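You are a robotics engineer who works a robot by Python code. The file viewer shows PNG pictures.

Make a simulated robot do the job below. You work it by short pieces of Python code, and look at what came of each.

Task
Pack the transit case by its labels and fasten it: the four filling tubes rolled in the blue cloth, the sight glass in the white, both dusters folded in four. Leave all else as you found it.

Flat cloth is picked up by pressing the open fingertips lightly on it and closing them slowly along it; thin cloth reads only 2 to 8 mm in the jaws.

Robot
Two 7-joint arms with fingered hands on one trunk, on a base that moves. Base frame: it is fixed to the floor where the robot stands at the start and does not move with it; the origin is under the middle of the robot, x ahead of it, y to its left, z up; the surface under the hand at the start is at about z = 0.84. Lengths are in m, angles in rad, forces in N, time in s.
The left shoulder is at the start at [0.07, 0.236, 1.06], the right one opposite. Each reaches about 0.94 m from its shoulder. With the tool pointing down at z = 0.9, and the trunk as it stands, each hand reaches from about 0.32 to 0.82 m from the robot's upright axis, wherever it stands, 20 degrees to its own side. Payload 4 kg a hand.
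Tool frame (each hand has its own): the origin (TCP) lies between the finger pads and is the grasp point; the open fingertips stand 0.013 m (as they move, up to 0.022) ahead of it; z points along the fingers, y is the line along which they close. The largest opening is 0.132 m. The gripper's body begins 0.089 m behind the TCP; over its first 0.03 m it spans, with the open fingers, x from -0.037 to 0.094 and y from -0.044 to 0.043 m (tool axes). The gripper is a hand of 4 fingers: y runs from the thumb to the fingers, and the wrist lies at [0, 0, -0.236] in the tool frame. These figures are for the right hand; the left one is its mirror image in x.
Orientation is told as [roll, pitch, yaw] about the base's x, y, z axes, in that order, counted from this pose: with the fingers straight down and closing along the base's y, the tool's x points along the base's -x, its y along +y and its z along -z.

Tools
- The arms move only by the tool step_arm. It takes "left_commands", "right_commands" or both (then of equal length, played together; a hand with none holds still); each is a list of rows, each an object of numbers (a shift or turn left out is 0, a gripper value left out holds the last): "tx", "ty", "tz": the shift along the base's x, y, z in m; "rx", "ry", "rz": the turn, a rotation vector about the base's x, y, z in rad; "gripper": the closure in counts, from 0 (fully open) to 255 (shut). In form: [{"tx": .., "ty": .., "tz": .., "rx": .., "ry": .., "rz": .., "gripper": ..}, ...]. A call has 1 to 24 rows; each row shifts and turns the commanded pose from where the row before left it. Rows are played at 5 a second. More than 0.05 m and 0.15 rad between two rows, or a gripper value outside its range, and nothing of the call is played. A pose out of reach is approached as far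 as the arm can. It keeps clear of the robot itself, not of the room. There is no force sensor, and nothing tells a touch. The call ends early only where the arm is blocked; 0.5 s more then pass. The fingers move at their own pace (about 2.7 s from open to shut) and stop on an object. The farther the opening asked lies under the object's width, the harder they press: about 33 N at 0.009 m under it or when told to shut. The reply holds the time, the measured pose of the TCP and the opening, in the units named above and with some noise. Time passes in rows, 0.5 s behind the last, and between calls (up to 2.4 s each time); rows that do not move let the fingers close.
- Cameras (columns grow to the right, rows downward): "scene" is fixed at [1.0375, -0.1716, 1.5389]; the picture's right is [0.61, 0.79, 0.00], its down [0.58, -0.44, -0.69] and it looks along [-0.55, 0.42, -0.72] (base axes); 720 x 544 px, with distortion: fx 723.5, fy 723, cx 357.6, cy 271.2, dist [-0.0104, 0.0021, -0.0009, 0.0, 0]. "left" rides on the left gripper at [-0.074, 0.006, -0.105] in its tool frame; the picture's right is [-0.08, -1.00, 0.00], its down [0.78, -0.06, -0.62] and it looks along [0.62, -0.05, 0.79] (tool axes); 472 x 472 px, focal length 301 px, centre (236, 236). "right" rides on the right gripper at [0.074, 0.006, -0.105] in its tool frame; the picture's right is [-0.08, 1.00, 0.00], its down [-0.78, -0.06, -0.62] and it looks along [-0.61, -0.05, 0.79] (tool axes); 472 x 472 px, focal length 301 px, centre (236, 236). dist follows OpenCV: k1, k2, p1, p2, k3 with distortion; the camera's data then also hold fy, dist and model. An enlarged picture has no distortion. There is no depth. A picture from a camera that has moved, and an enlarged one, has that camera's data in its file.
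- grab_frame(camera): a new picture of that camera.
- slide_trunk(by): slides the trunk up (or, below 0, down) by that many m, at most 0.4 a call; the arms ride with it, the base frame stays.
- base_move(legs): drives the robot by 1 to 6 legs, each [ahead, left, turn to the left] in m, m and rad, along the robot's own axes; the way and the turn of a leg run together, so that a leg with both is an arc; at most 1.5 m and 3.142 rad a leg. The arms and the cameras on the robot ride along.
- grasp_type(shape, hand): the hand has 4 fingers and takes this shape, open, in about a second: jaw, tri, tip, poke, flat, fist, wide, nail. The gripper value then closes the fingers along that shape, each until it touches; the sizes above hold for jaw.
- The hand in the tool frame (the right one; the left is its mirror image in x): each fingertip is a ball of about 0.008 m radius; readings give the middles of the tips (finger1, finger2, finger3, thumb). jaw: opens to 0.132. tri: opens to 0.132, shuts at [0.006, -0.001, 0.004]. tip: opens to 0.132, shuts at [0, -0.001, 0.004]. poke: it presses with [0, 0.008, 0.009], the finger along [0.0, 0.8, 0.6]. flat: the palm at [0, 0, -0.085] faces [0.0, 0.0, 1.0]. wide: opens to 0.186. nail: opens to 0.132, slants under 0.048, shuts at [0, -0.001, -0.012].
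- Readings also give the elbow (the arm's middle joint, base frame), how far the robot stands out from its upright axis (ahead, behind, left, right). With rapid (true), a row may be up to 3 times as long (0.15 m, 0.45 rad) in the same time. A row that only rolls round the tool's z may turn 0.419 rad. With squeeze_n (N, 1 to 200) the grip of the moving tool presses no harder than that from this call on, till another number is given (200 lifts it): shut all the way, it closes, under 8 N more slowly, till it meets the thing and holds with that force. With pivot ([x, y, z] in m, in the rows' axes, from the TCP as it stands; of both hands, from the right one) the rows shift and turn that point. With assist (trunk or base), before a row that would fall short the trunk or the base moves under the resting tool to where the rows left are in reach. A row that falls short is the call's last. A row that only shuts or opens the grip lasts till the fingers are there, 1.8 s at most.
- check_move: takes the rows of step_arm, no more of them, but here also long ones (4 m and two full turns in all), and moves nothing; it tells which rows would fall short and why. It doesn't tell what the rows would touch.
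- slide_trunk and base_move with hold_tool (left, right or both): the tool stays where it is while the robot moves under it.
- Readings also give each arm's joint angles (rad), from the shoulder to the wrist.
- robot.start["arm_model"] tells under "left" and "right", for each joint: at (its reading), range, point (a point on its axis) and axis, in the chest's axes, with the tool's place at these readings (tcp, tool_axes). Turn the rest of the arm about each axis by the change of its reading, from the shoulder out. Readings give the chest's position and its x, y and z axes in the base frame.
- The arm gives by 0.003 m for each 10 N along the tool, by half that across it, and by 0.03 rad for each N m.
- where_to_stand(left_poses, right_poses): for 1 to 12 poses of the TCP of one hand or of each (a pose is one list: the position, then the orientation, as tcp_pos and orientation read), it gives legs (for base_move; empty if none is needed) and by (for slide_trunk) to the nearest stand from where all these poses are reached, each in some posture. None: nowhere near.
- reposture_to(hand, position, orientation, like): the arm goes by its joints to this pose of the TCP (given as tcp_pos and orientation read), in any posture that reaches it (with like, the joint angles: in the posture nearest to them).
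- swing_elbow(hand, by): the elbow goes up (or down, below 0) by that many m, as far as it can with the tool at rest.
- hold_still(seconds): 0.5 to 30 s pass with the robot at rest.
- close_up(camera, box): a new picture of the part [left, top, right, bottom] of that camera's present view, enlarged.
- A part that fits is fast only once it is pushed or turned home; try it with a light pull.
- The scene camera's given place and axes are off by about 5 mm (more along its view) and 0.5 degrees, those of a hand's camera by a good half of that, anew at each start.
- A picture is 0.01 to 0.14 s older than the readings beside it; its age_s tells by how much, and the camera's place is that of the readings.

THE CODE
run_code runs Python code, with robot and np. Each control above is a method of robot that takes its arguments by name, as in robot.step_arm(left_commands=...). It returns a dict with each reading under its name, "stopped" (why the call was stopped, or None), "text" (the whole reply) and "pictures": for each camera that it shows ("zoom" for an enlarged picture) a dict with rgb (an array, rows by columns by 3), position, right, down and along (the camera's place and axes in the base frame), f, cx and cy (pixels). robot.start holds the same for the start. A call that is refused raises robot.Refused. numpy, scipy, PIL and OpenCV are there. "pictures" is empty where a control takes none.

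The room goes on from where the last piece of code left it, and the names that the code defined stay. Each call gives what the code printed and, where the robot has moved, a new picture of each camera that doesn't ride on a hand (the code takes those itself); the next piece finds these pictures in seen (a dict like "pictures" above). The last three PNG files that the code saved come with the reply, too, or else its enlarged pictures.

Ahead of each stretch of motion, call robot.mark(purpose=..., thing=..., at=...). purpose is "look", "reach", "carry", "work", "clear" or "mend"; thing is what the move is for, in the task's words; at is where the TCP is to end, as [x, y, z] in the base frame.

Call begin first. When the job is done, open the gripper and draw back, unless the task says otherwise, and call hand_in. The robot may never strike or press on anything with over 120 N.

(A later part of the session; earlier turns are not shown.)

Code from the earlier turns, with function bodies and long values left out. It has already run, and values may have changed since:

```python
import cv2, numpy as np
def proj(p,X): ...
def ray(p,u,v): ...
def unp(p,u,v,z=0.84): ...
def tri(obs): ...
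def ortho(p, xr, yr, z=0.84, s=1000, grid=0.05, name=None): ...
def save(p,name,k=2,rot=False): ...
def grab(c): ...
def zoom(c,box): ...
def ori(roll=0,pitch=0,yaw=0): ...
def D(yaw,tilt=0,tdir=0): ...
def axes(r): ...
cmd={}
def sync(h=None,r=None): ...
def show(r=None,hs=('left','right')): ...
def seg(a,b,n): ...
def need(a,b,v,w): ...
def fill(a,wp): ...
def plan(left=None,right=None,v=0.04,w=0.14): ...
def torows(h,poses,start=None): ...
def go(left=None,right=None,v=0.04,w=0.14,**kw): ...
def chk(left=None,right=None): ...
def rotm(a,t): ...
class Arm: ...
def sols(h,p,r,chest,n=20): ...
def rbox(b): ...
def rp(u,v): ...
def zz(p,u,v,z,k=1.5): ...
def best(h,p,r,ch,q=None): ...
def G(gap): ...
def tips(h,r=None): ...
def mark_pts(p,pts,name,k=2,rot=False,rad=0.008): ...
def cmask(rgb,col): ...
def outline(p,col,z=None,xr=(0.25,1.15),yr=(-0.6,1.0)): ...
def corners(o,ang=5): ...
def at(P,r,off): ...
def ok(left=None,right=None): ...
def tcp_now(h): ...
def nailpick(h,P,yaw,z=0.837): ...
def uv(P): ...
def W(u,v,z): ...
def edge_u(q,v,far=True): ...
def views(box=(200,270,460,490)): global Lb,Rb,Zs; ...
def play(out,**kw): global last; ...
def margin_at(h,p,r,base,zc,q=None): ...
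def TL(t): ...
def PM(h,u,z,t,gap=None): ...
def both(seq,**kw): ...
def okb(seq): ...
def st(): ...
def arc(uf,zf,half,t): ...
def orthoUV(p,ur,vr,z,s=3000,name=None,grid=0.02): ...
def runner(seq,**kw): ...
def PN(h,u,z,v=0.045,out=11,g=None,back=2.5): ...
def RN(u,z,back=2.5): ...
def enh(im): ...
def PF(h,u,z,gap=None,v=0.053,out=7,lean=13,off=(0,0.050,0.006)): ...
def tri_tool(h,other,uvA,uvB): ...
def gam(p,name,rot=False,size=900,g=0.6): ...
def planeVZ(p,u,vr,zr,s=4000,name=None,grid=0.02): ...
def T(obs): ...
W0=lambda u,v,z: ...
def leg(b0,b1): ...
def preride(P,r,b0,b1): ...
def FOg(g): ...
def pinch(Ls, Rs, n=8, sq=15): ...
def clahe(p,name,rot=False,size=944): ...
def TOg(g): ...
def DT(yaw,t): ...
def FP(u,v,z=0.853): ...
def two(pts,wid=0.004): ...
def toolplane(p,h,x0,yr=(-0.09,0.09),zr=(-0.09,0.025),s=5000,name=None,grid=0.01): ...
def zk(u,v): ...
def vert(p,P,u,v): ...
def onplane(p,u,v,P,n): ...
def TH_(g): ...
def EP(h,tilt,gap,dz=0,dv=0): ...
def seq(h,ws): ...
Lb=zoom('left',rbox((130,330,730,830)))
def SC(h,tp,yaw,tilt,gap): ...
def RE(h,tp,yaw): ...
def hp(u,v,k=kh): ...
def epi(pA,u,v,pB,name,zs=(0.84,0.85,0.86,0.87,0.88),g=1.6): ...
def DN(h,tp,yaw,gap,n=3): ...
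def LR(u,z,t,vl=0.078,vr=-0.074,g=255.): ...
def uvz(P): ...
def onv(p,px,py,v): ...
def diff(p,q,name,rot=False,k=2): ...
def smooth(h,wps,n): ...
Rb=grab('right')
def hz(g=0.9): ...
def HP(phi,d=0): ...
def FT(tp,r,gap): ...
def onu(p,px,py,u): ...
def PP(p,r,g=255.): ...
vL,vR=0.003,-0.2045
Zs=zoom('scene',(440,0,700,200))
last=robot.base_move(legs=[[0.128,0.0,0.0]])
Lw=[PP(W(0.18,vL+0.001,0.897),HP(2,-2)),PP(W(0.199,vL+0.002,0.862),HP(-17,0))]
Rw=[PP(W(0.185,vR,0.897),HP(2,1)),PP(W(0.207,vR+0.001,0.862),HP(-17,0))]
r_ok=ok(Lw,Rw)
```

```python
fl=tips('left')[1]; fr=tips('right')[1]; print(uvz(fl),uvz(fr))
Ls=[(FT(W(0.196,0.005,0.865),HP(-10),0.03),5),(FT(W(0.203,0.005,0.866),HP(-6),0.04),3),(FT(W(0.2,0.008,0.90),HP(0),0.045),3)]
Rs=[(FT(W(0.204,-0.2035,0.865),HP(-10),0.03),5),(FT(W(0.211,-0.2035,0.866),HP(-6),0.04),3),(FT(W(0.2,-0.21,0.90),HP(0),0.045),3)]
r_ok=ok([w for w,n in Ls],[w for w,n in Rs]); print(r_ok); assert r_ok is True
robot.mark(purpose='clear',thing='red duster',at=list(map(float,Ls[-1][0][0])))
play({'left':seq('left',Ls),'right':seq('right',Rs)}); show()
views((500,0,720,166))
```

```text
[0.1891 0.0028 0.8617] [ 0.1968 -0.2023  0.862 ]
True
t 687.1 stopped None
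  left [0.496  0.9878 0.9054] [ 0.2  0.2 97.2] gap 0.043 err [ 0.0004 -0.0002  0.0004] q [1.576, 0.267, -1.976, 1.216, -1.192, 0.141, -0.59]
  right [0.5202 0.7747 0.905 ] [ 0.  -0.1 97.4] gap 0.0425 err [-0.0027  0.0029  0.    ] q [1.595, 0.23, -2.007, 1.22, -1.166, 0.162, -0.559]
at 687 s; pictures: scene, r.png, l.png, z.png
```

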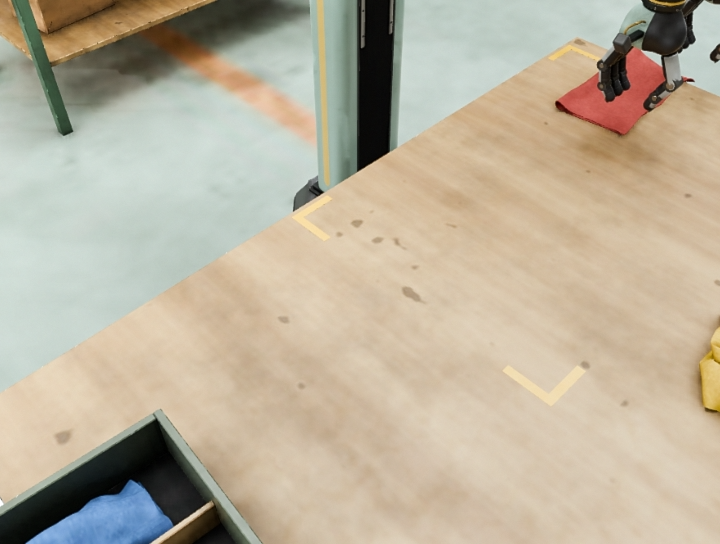

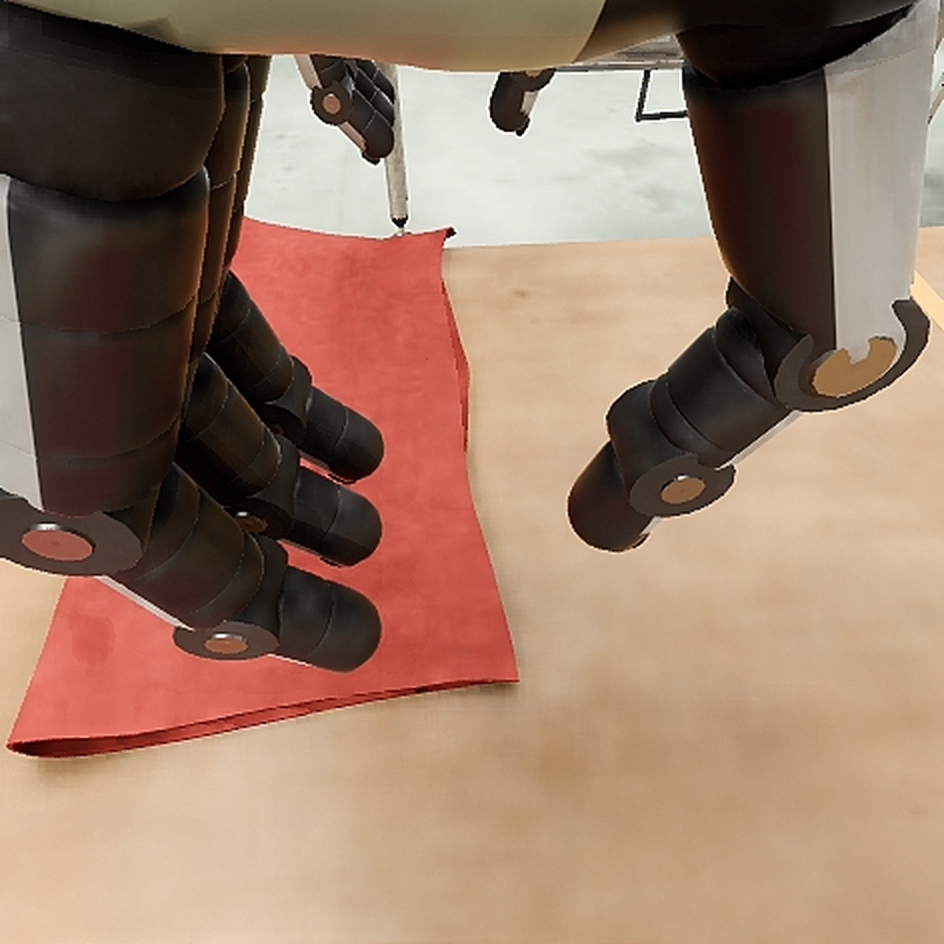

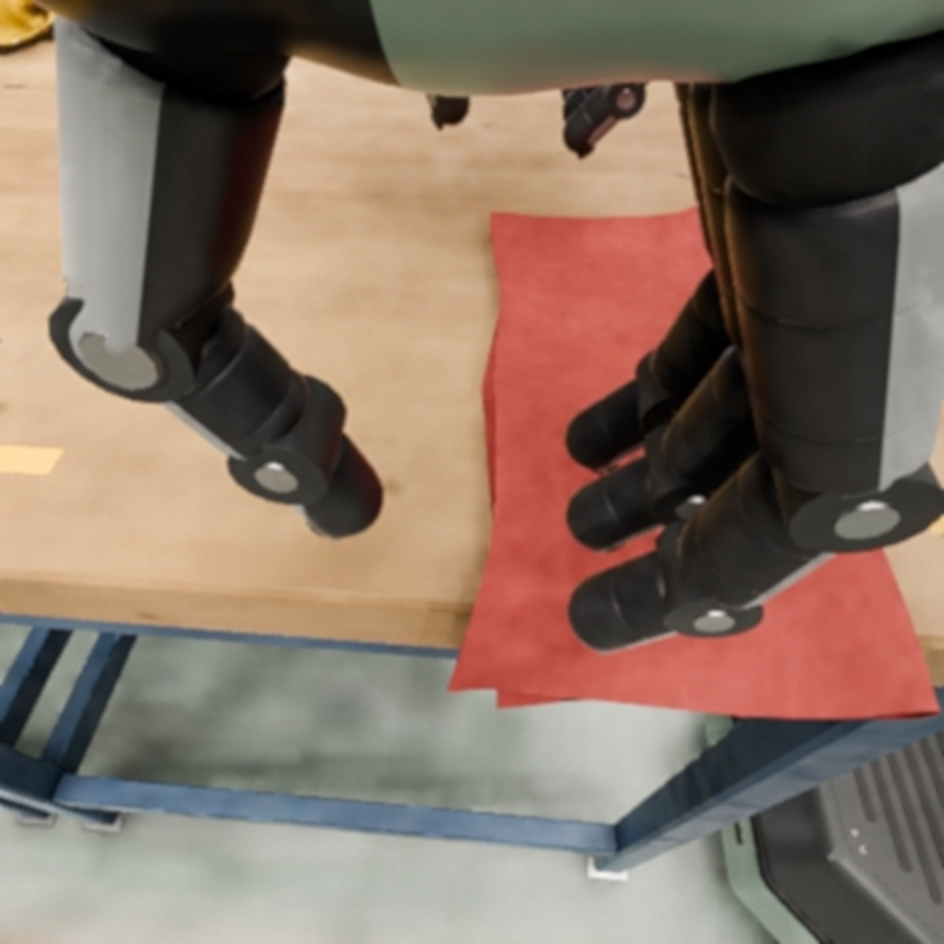

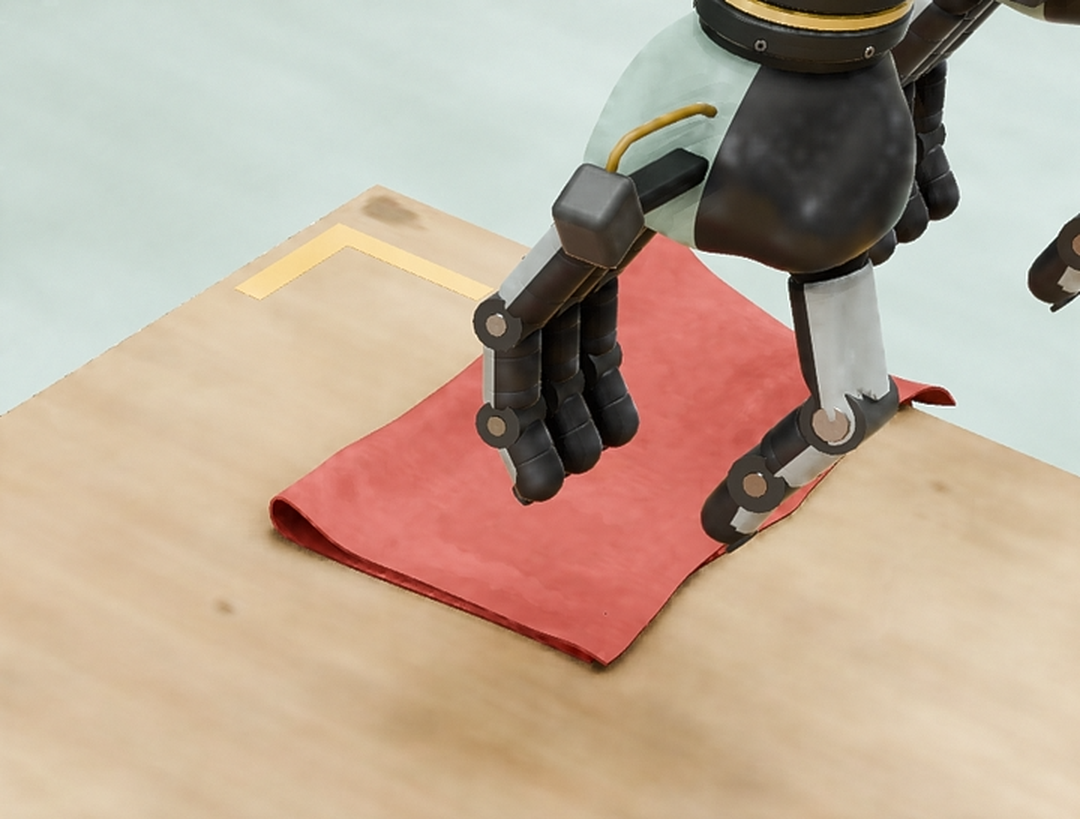

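```python
c1=T([(Lb,*rp(449,690)),(Zs,955/1.5,405/1.5)])
print('spine end',uvz(unp(Lb,*rp(938,714),0.842)),'bottom corner',uvz(unp(Lb,*rp(498,708),0.82)),'mid edge',uvz(unp(Lb,*rp(700,712),0.828)))
print('right end',uvz(unp(Rb,*rp(518,682),0.843)),uvz(unp(Rb,*rp(8,746),0.85)))
um=0.165
rs=HP(48,-90)
Lw=[(W(0.2,0.04,0.91),HP(15,-40),G(0.056)),FT(W(um,0.065,0.86),HP(40,-82),0.06),FT(W(um,0.058,0.803),rs,0.06)]
Rw=[(W(0.17,-0.28,0.93),HP(0),G(0.05)),(W(0.12,-0.36,0.96),HP(0),G(0.05)),(W(0.09,-0.42,0.98),HP(0),G(0.05))]
r_ok=ok(Lw+[FT(W(um,0.012,0.803),rs,0.06)],Rw+[Rw[-1]]); print(r_ok); assert r_ok is True
robot.mark(purpose='reach',thing='red duster',at=list(map(float,W(um,0.015,0.845))))
play({'left':seq('left',[(Lw[0],6),(Lw[1],6),(Lw[2],3)]),'right':smooth('right',Rw,15)}); show()
print(uv(tips('left')).round(4).tolist(),tips('left')[:,2].round(4))
Zs=zoom('scene',(500,0,720,166)); save(Zs,'z.png',k=1.5); Lb=grab('left'); save(Lb,'l.png',rot=True)
orthoUV(Zs,(0.0,0.30),(-0.30,0.08),0.842,2400,'o.png')
```

```text
[0.4976 1.0062 0.8313] [0.2348 0.0257] [0.0003 0.0003]
spine end [0.1032 0.0253 0.842 ] bottom corner [0.2203 0.0264 0.82  ] mid edge [0.1619 0.0253 0.828 ]
right end [ 0.2414 -0.2254  0.843 ] [ 0.1106 -0.234   0.85  ]
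True
t 691.2 stopped None
  left [0.4264 1.008  0.8334] [-47.8   0.1   7.3] gap 0.0588 err [-0.0006  0.0001 -0.0012] q [1.349, 0.752, -2.168, 1.382, -0.213, 0.592, -2.29]
  right [0.4076 0.5472 0.9803] [ 0.1 -0.1 97.4] gap 0.0491 err [-0.0022  0.0014  0.0003] q [1.84, 0.991, -2.046, 1.981, -1.285, 0.035, -0.618]
[[0.1879, 0.0579], [0.164, 0.0569], [0.1417, 0.0574], [0.1643, 0.0082]] [0.8029 0.8022 0.8028 0.8606]
at 691 s; pictures: scene, z.png, l.png, o.png
```

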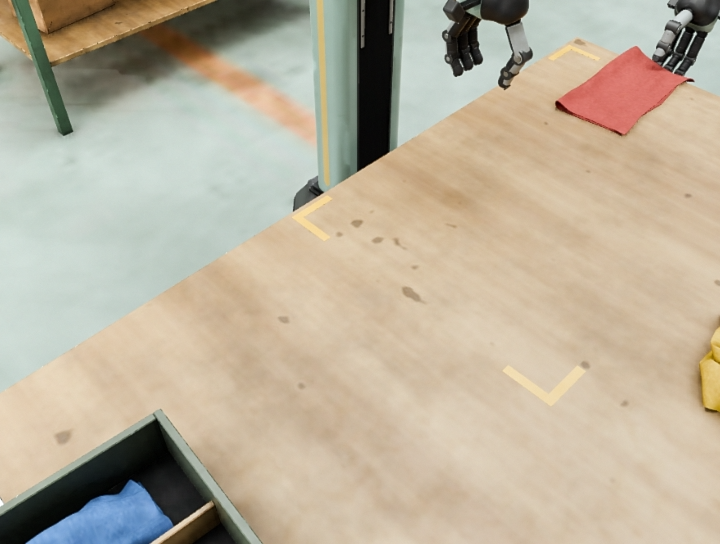

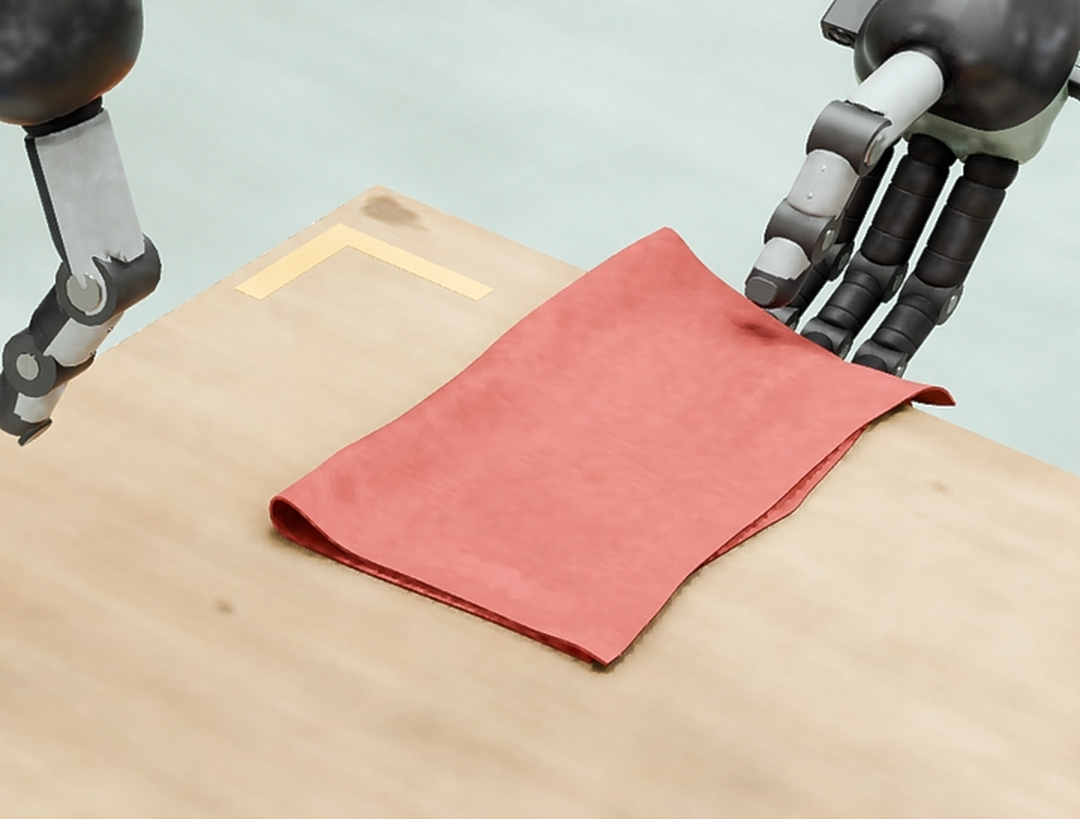

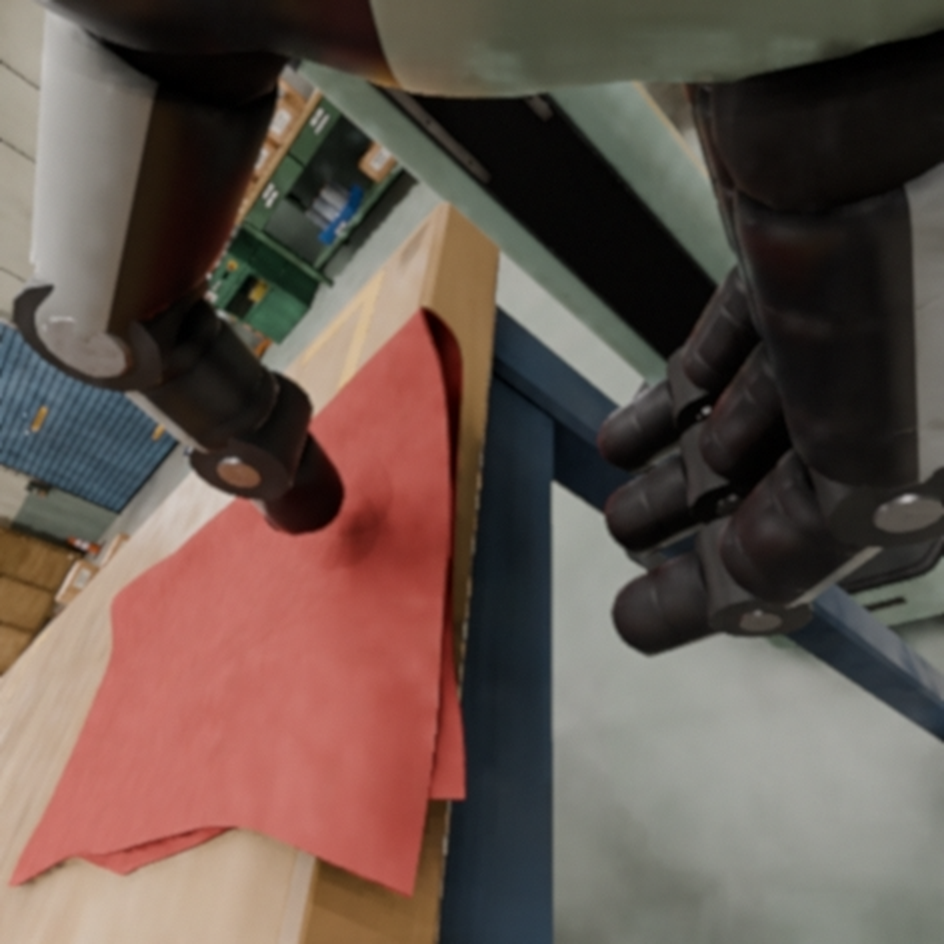

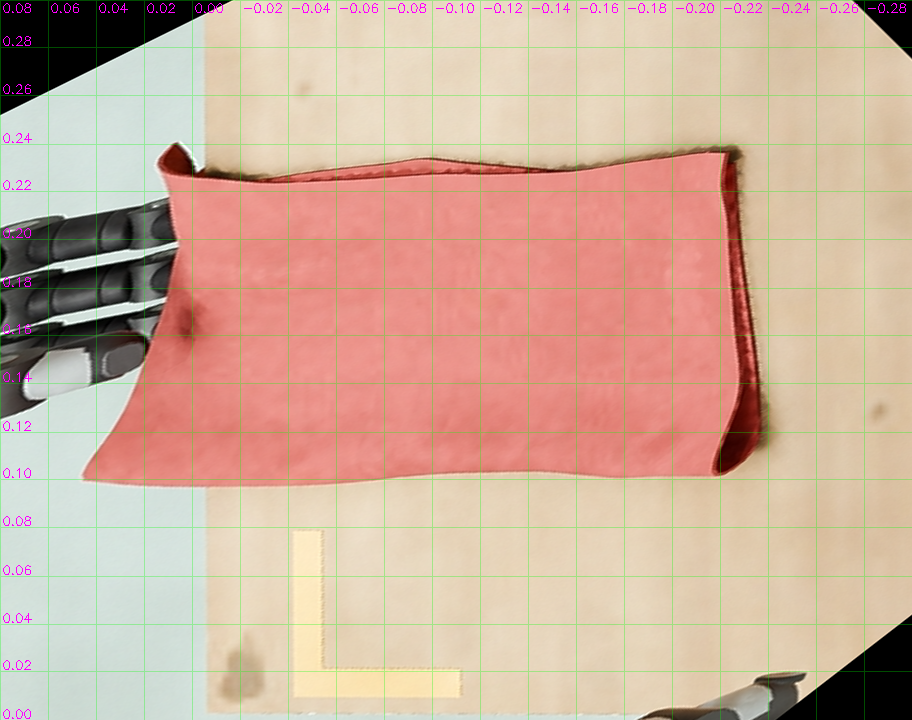

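```python
Ls=[(FT(W(um,0.0105,0.806),rs,0.056),3),(FT(W(um,0.0115,0.828),rs,0.036),3),(FT(W(um,0.016,0.838),rs,0.014),3)]
pl=FT(W(um,0.018,0.840),rs,0.003)
F=[PP(W(um,0.0,0.875),HP(40,-90)),PP(W(um,-0.035,0.92),HP(22,-90)),PP(W(um+.003,-0.10,0.935),HP(10,-89)),PP(W(um+.005,-0.165,0.912),HP(-3,-88)),PP(W(um+.006,-0.205,0.868),HP(-18,-87))]
print(ok([w for w,n in Ls]+F))
robot.mark(purpose='reach',thing='red duster',at=list(map(float,pl[0])))
play({'left':seq('left',Ls+[((pl[0],pl[1],255.),3),((pl[0],pl[1],255.),2)])},squeeze_n=12); show(hs=('left',))
print(uvz(tips('left')[[1,3]].mean(0)))
Zs=zoom('scene',(500,0,720,166)); save(Zs,'z.png',k=1.5); Lb=grab('left'); save(Lb,'l.png',rot=True)
```

```text
left hand would fall short: row 8 (row 8: joint 2 at its end (1 is at the shoulder); short by 0.029 m and 0.122 rad; no clear posture reaches the last
t 694.5 stopped None
  left [0.4288 0.9879 0.8505] [-47.8   0.1   7.3] gap 0.0 err [-0.0008  0.0008  0.0001] q [1.375, 0.747, -2.145, 1.438, -0.243, 0.546, -2.264]
[0.1648 0.0121 0.8478]
at 695 s; pictures: scene, z.png, l.png
```

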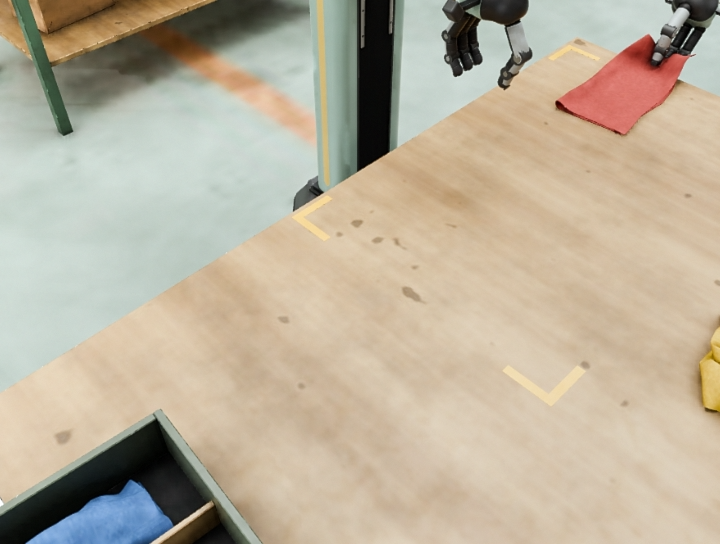

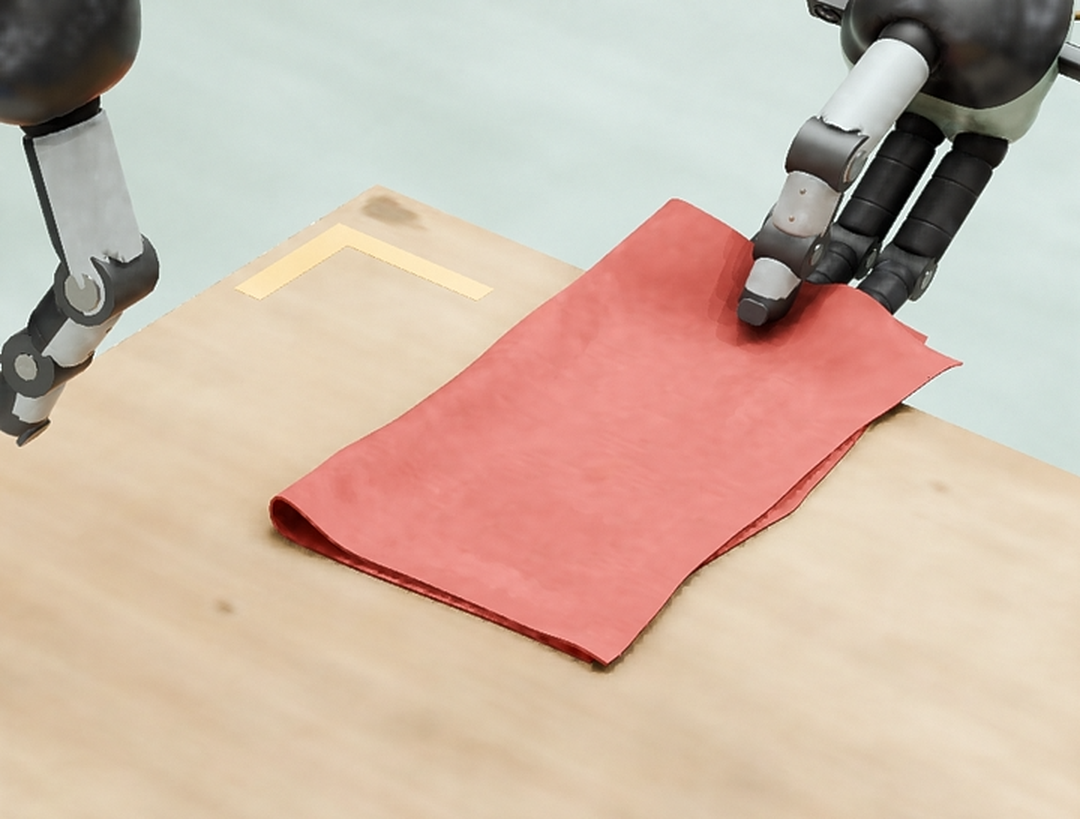

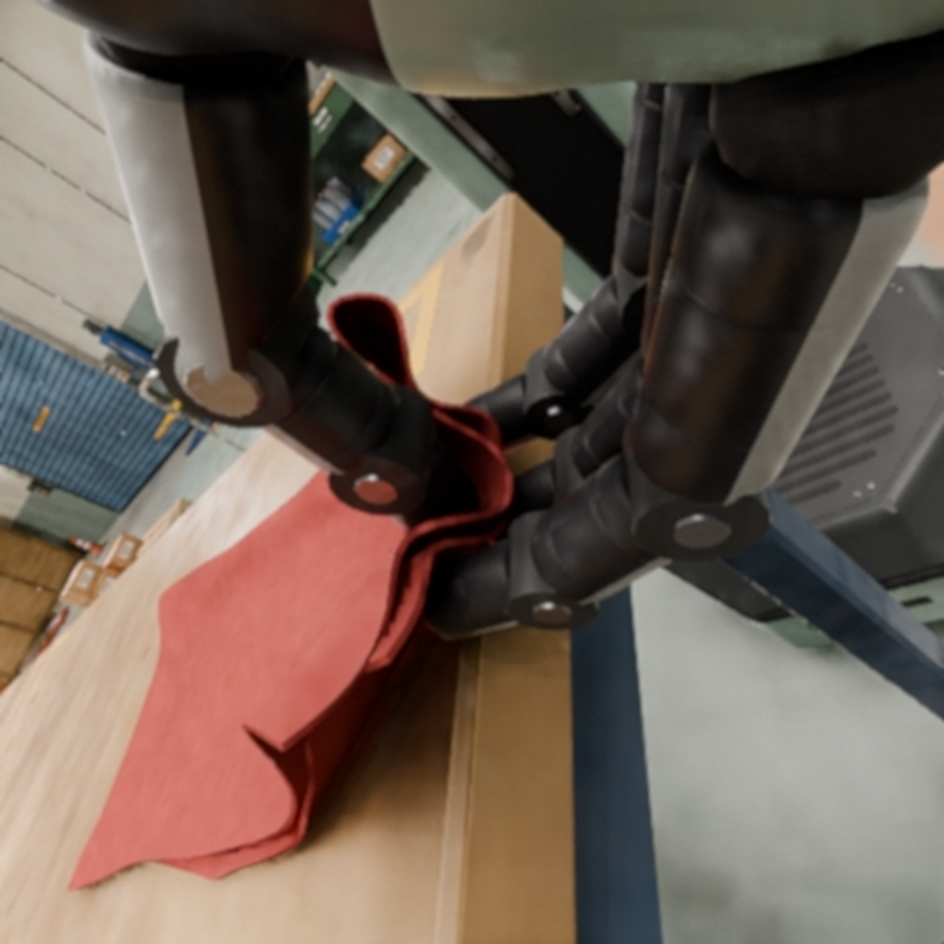

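```python
robot.mark(purpose='work',thing='red duster',at=list(map(float,F[-1][0])))
Lw=[PP(W(um,0.002,0.875),HP(40,-90)),PP(W(um,-0.036,0.92),HP(18,-90))]
r_ok=ok(Lw); print(r_ok); assert r_ok is True
play({'left':smooth('left',Lw,8)}); show(hs=('left',))
Zs=zoom('scene',(500,0,720,166)); save(Zs,'z.png',k=1.5); Lb=grab('left'); save(Lb,'l.png',rot=True)
```

```text
True
t 698.1 stopped None
  left [0.4333 0.9367 0.9241] [-17.9   0.1   7.2] gap 0.0 err [-0.0026 -0.0007  0.0003] q [1.745, 0.464, -2.19, 1.674, -0.721, 0.209, -1.899]
at 698 s; pictures: scene, z.png, l.png
```

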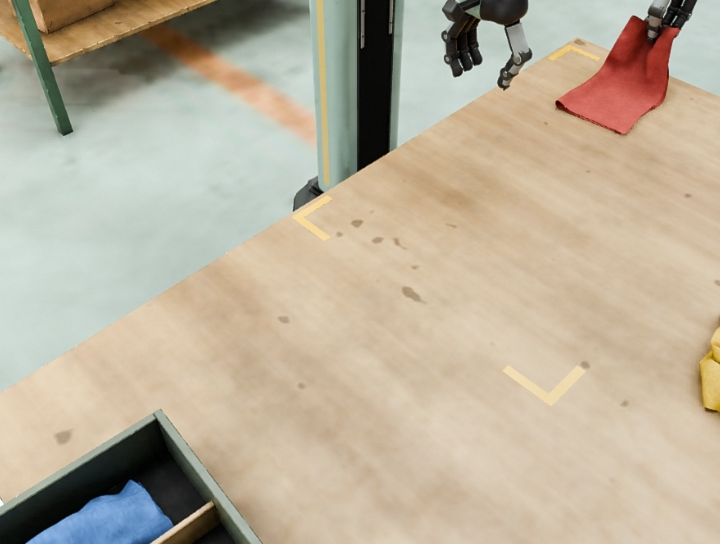

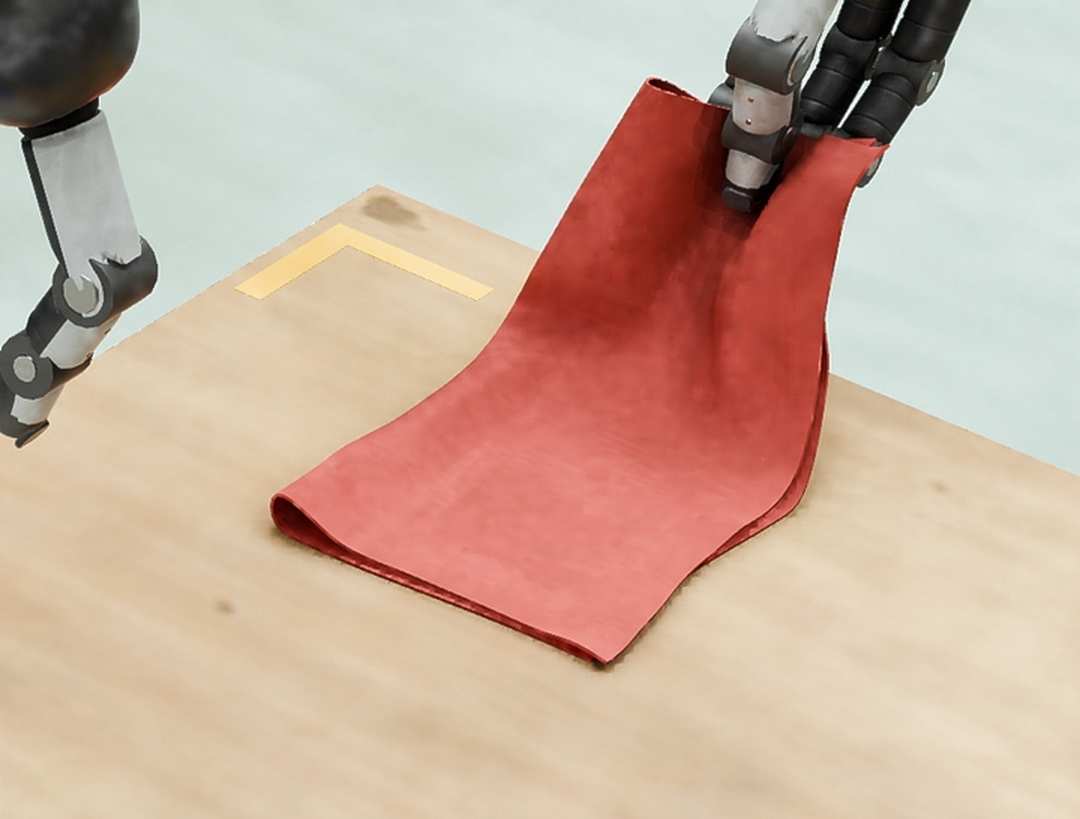

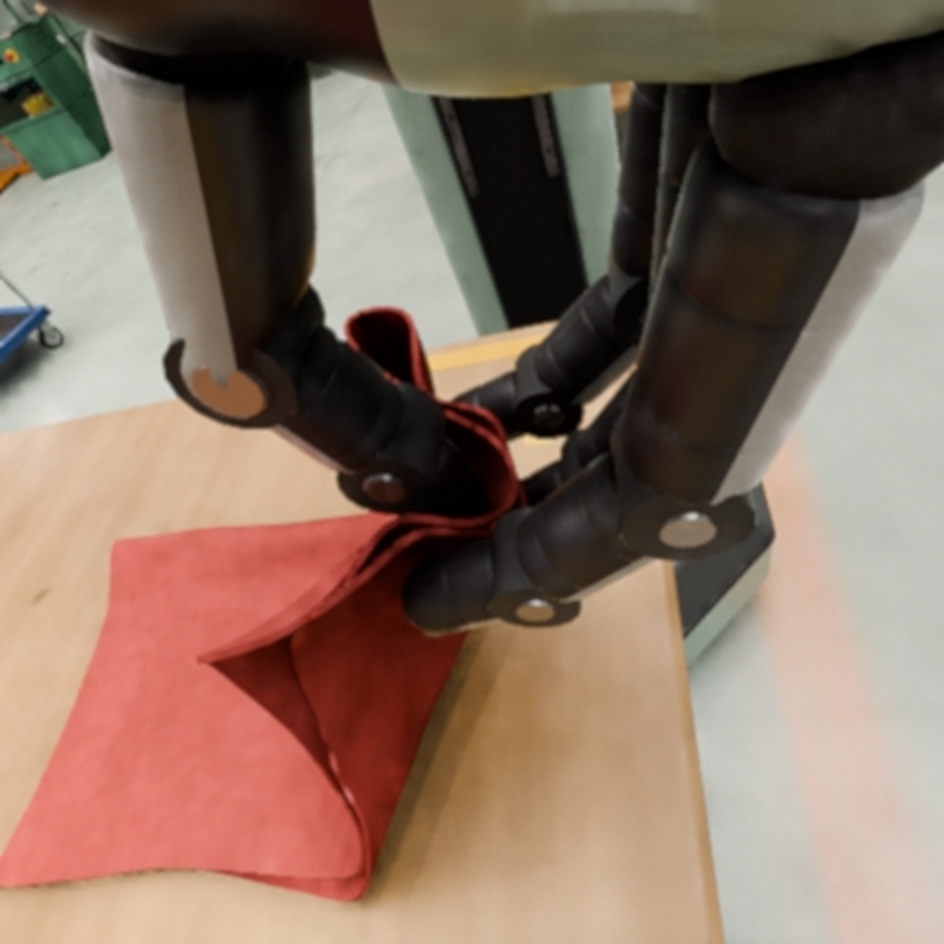

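```python
robot.mark(purpose='work',thing='red duster',at=list(map(float,F[-1][0])))
last=robot.base_move(legs=[[0.004,-0.118,0.0]]); sync('left'); sync('right'); cmd['left'][2]=255.
print(uv(np.array(last['robot x, y, heading'])),last['robot x, y, heading'],uvz(cmd['left'][0]))
Zs=zoom('scene',(500,0,720,166)); save(Zs,'z.png',k=1.5); Lb=grab('left'); save(Lb,'l.png',rot=True)
orthoUV(Zs,(0.0,0.30),(-0.30,0.08),0.842,2400,'o.png')
```

```text
[-0.374  -0.2211] [-0.0755, 0.685, 0.117] [ 0.1669 -0.1545  0.9233]
at 700 s; pictures: scene, z.png, l.png, o.png
```

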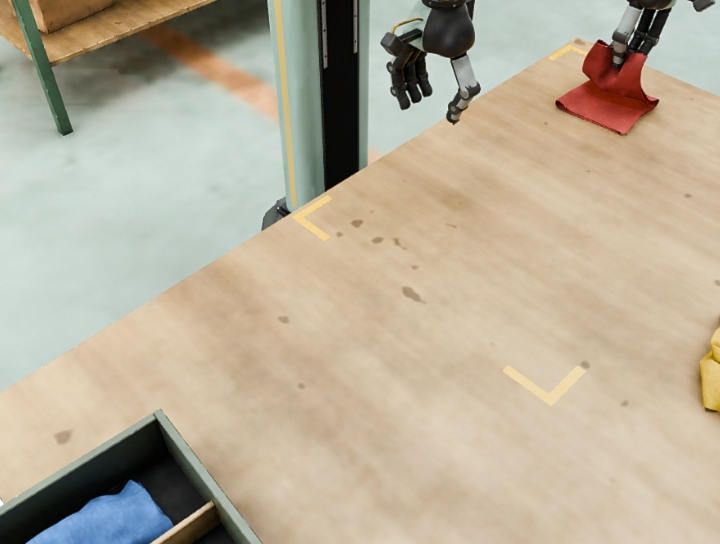

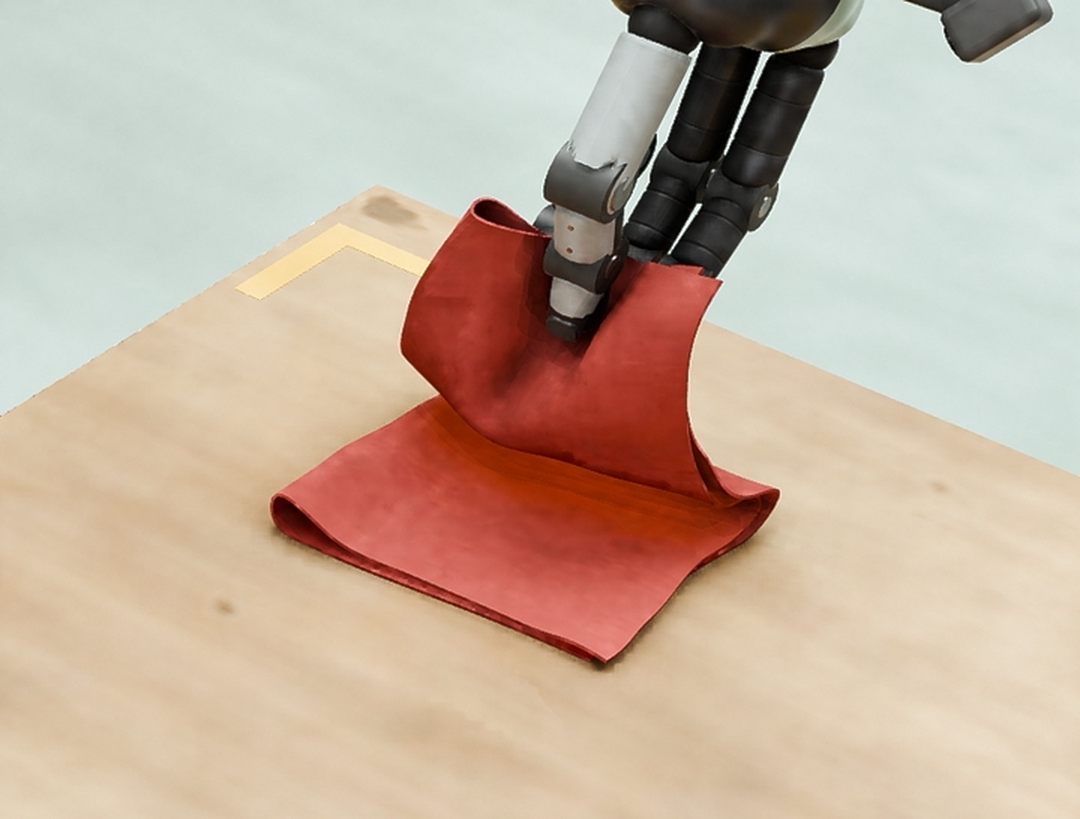

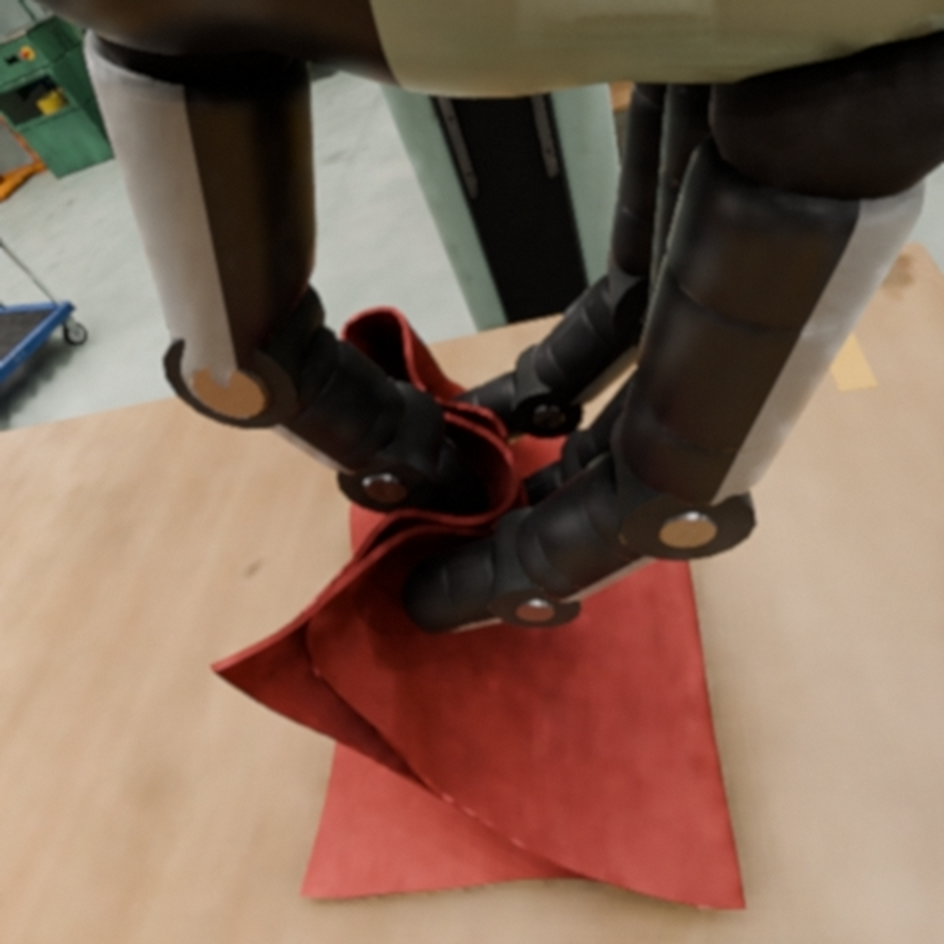

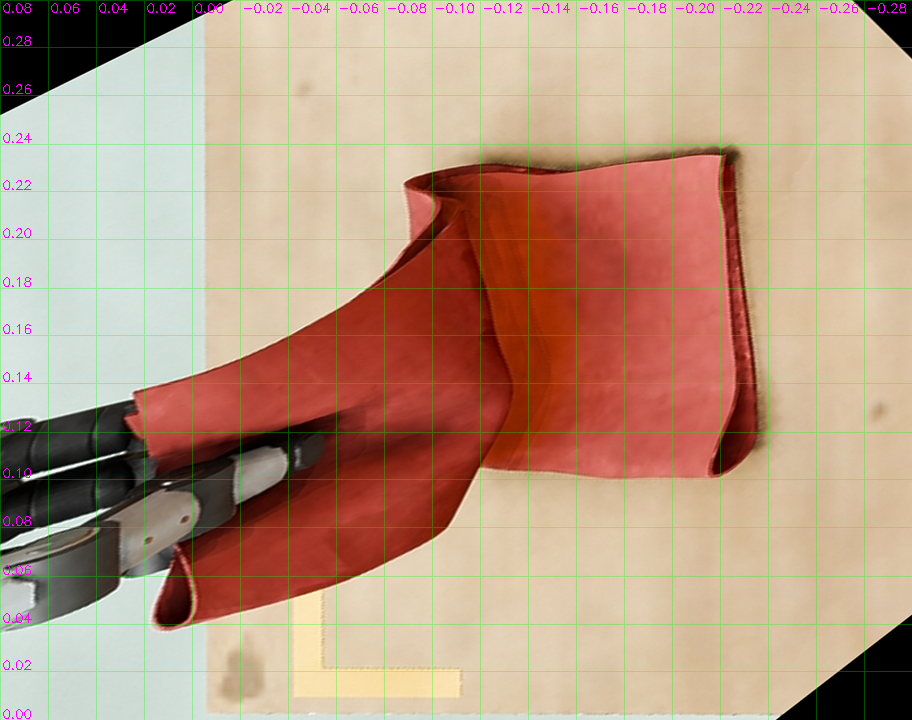

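```python
Lw=[PP(W(um+.004,-0.18,0.90),HP(0,-89)),PP(W(um+.005,-0.199,0.868),HP(-20,-88))]
r_ok=ok(Lw); print(r_ok); assert r_ok is True
play({'left':smooth('left',Lw,9)}); show(hs=('left',)); print(uvz(tips('left')[1]))
Zs=zoom('scene',(520,20,700,156)); save(Zs,'z.png',k=1.5); Lb=grab('left'); save(Lb,'l.png',rot=True)
Rb=grab('right'); save(Rb,'r.png',rot=True)
```

```text
True
t 702.6 stopped None
  left [0.4621 0.7747 0.87  ] [19.8 -0.1  9.1] gap 0.0 err [ 0.0004  0.001  -0.0018] q [1.595, -0.272, -2.334, 1.04, -1.246, 0.323, -1.787]
[ 0.1703 -0.1869  0.8661]
at 703 s; pictures: scene, z.png, l.png, r.png
```

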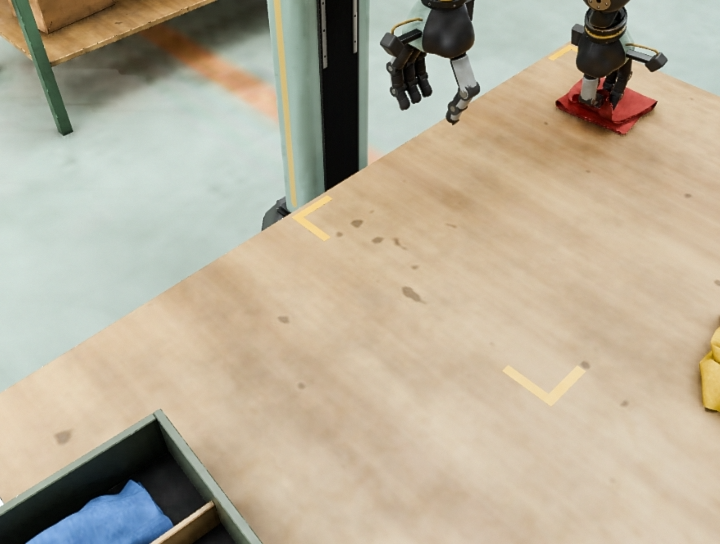

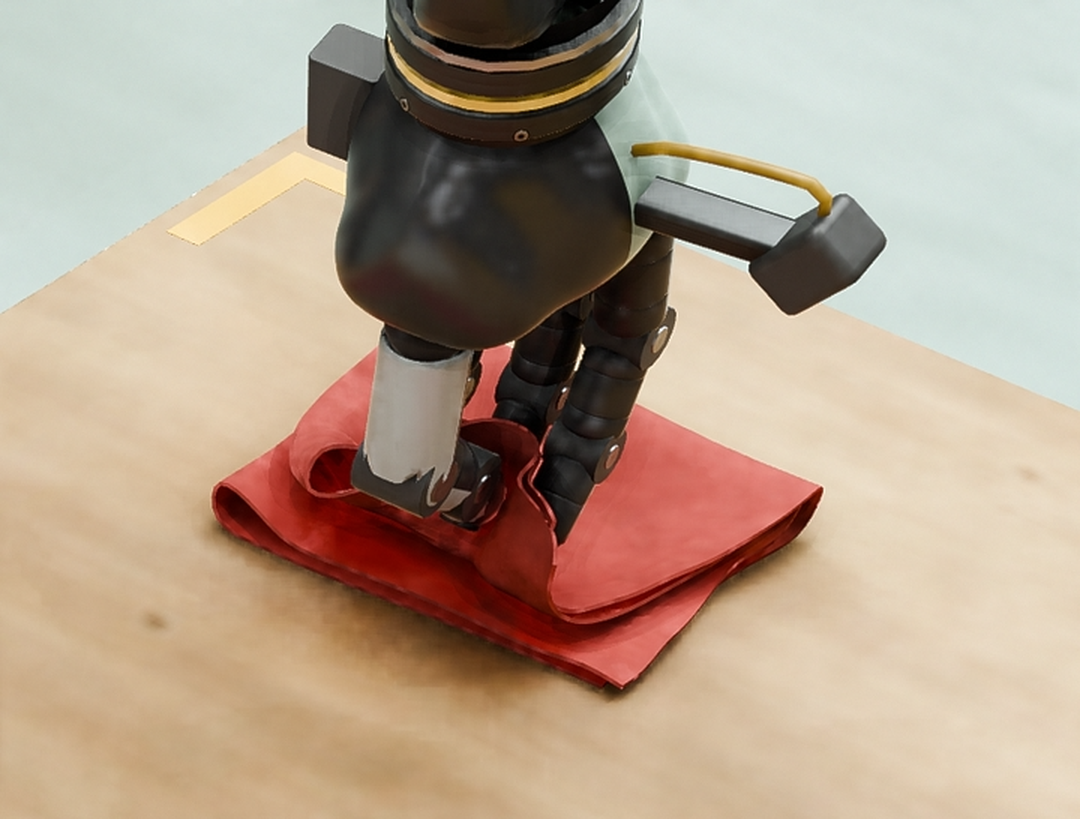

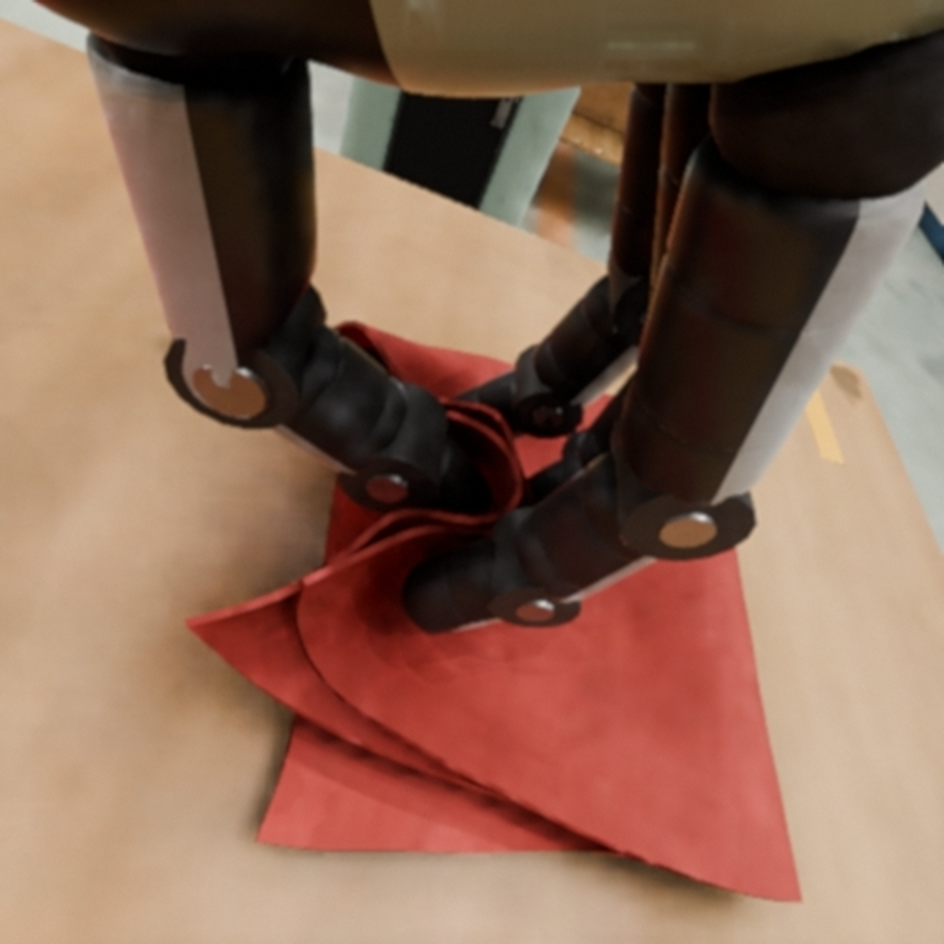

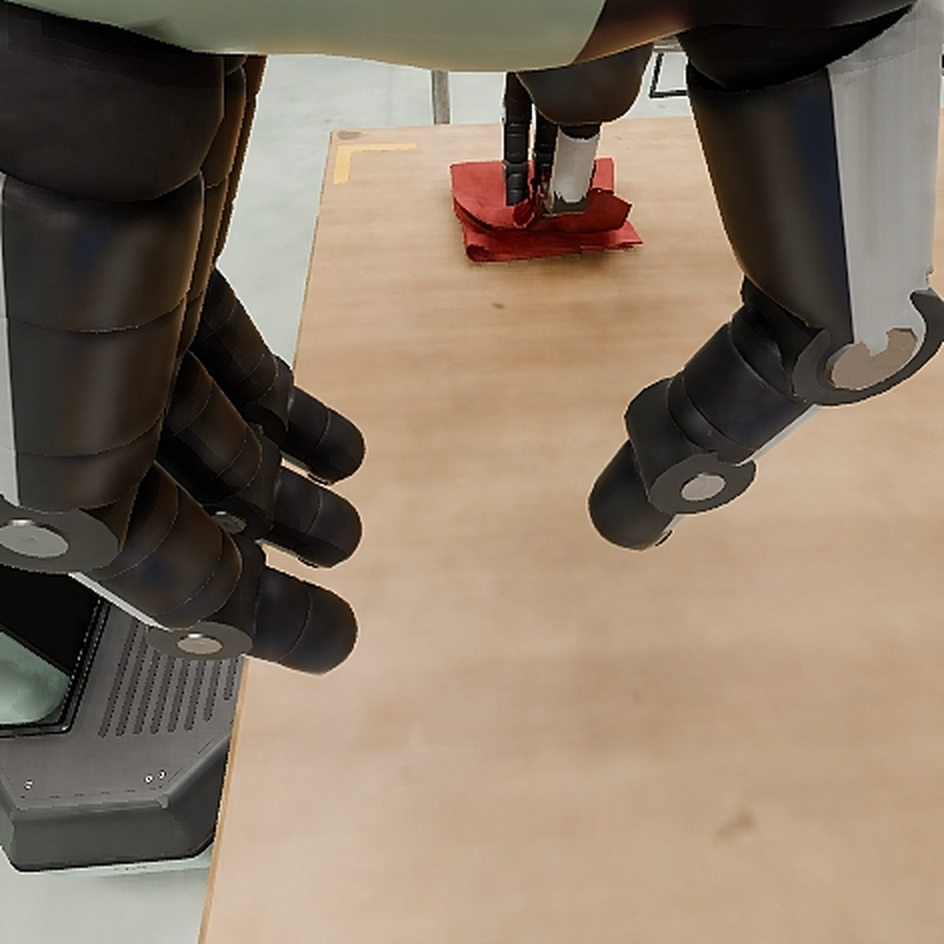

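```python
Ls=[(FT(W(um+.005,-0.193,0.872),HP(-12,-88),0.032),5),(FT(W(um+.005,-0.203,0.873),HP(-6,-88),0.045),3),(FT(W(um+.003,-0.195,0.91),HP(0,-88),0.05),3)]
r_ok=ok([w for w,n in Ls]); print(r_ok); assert r_ok is True
robot.mark(purpose='clear',thing='red duster',at=list(map(float,Ls[-1][0][0])))
play({'left':seq('left',Ls)}); show(hs=('left',))
Zs=zoom('scene',(520,20,700,156)); save(Zs,'z.png',k=1.5); Lb=grab('left'); save(Lb,'l.png',rot=True)
gam(zoom('right',rbox((420,100,700,300))),'r.png',True,size=900,g=0.9)
```

```text
True
t 705.3 stopped None
  left [0.4631 0.7492 0.9169] [ 0.  -0.2  9.1] gap 0.0431 err [-0.0012  0.003   0.0019] q [1.693, 0.058, -2.101, 1.407, -1.068, 0.195, -1.733]
at 705 s; pictures: scene, z.png, l.png, r.png
```

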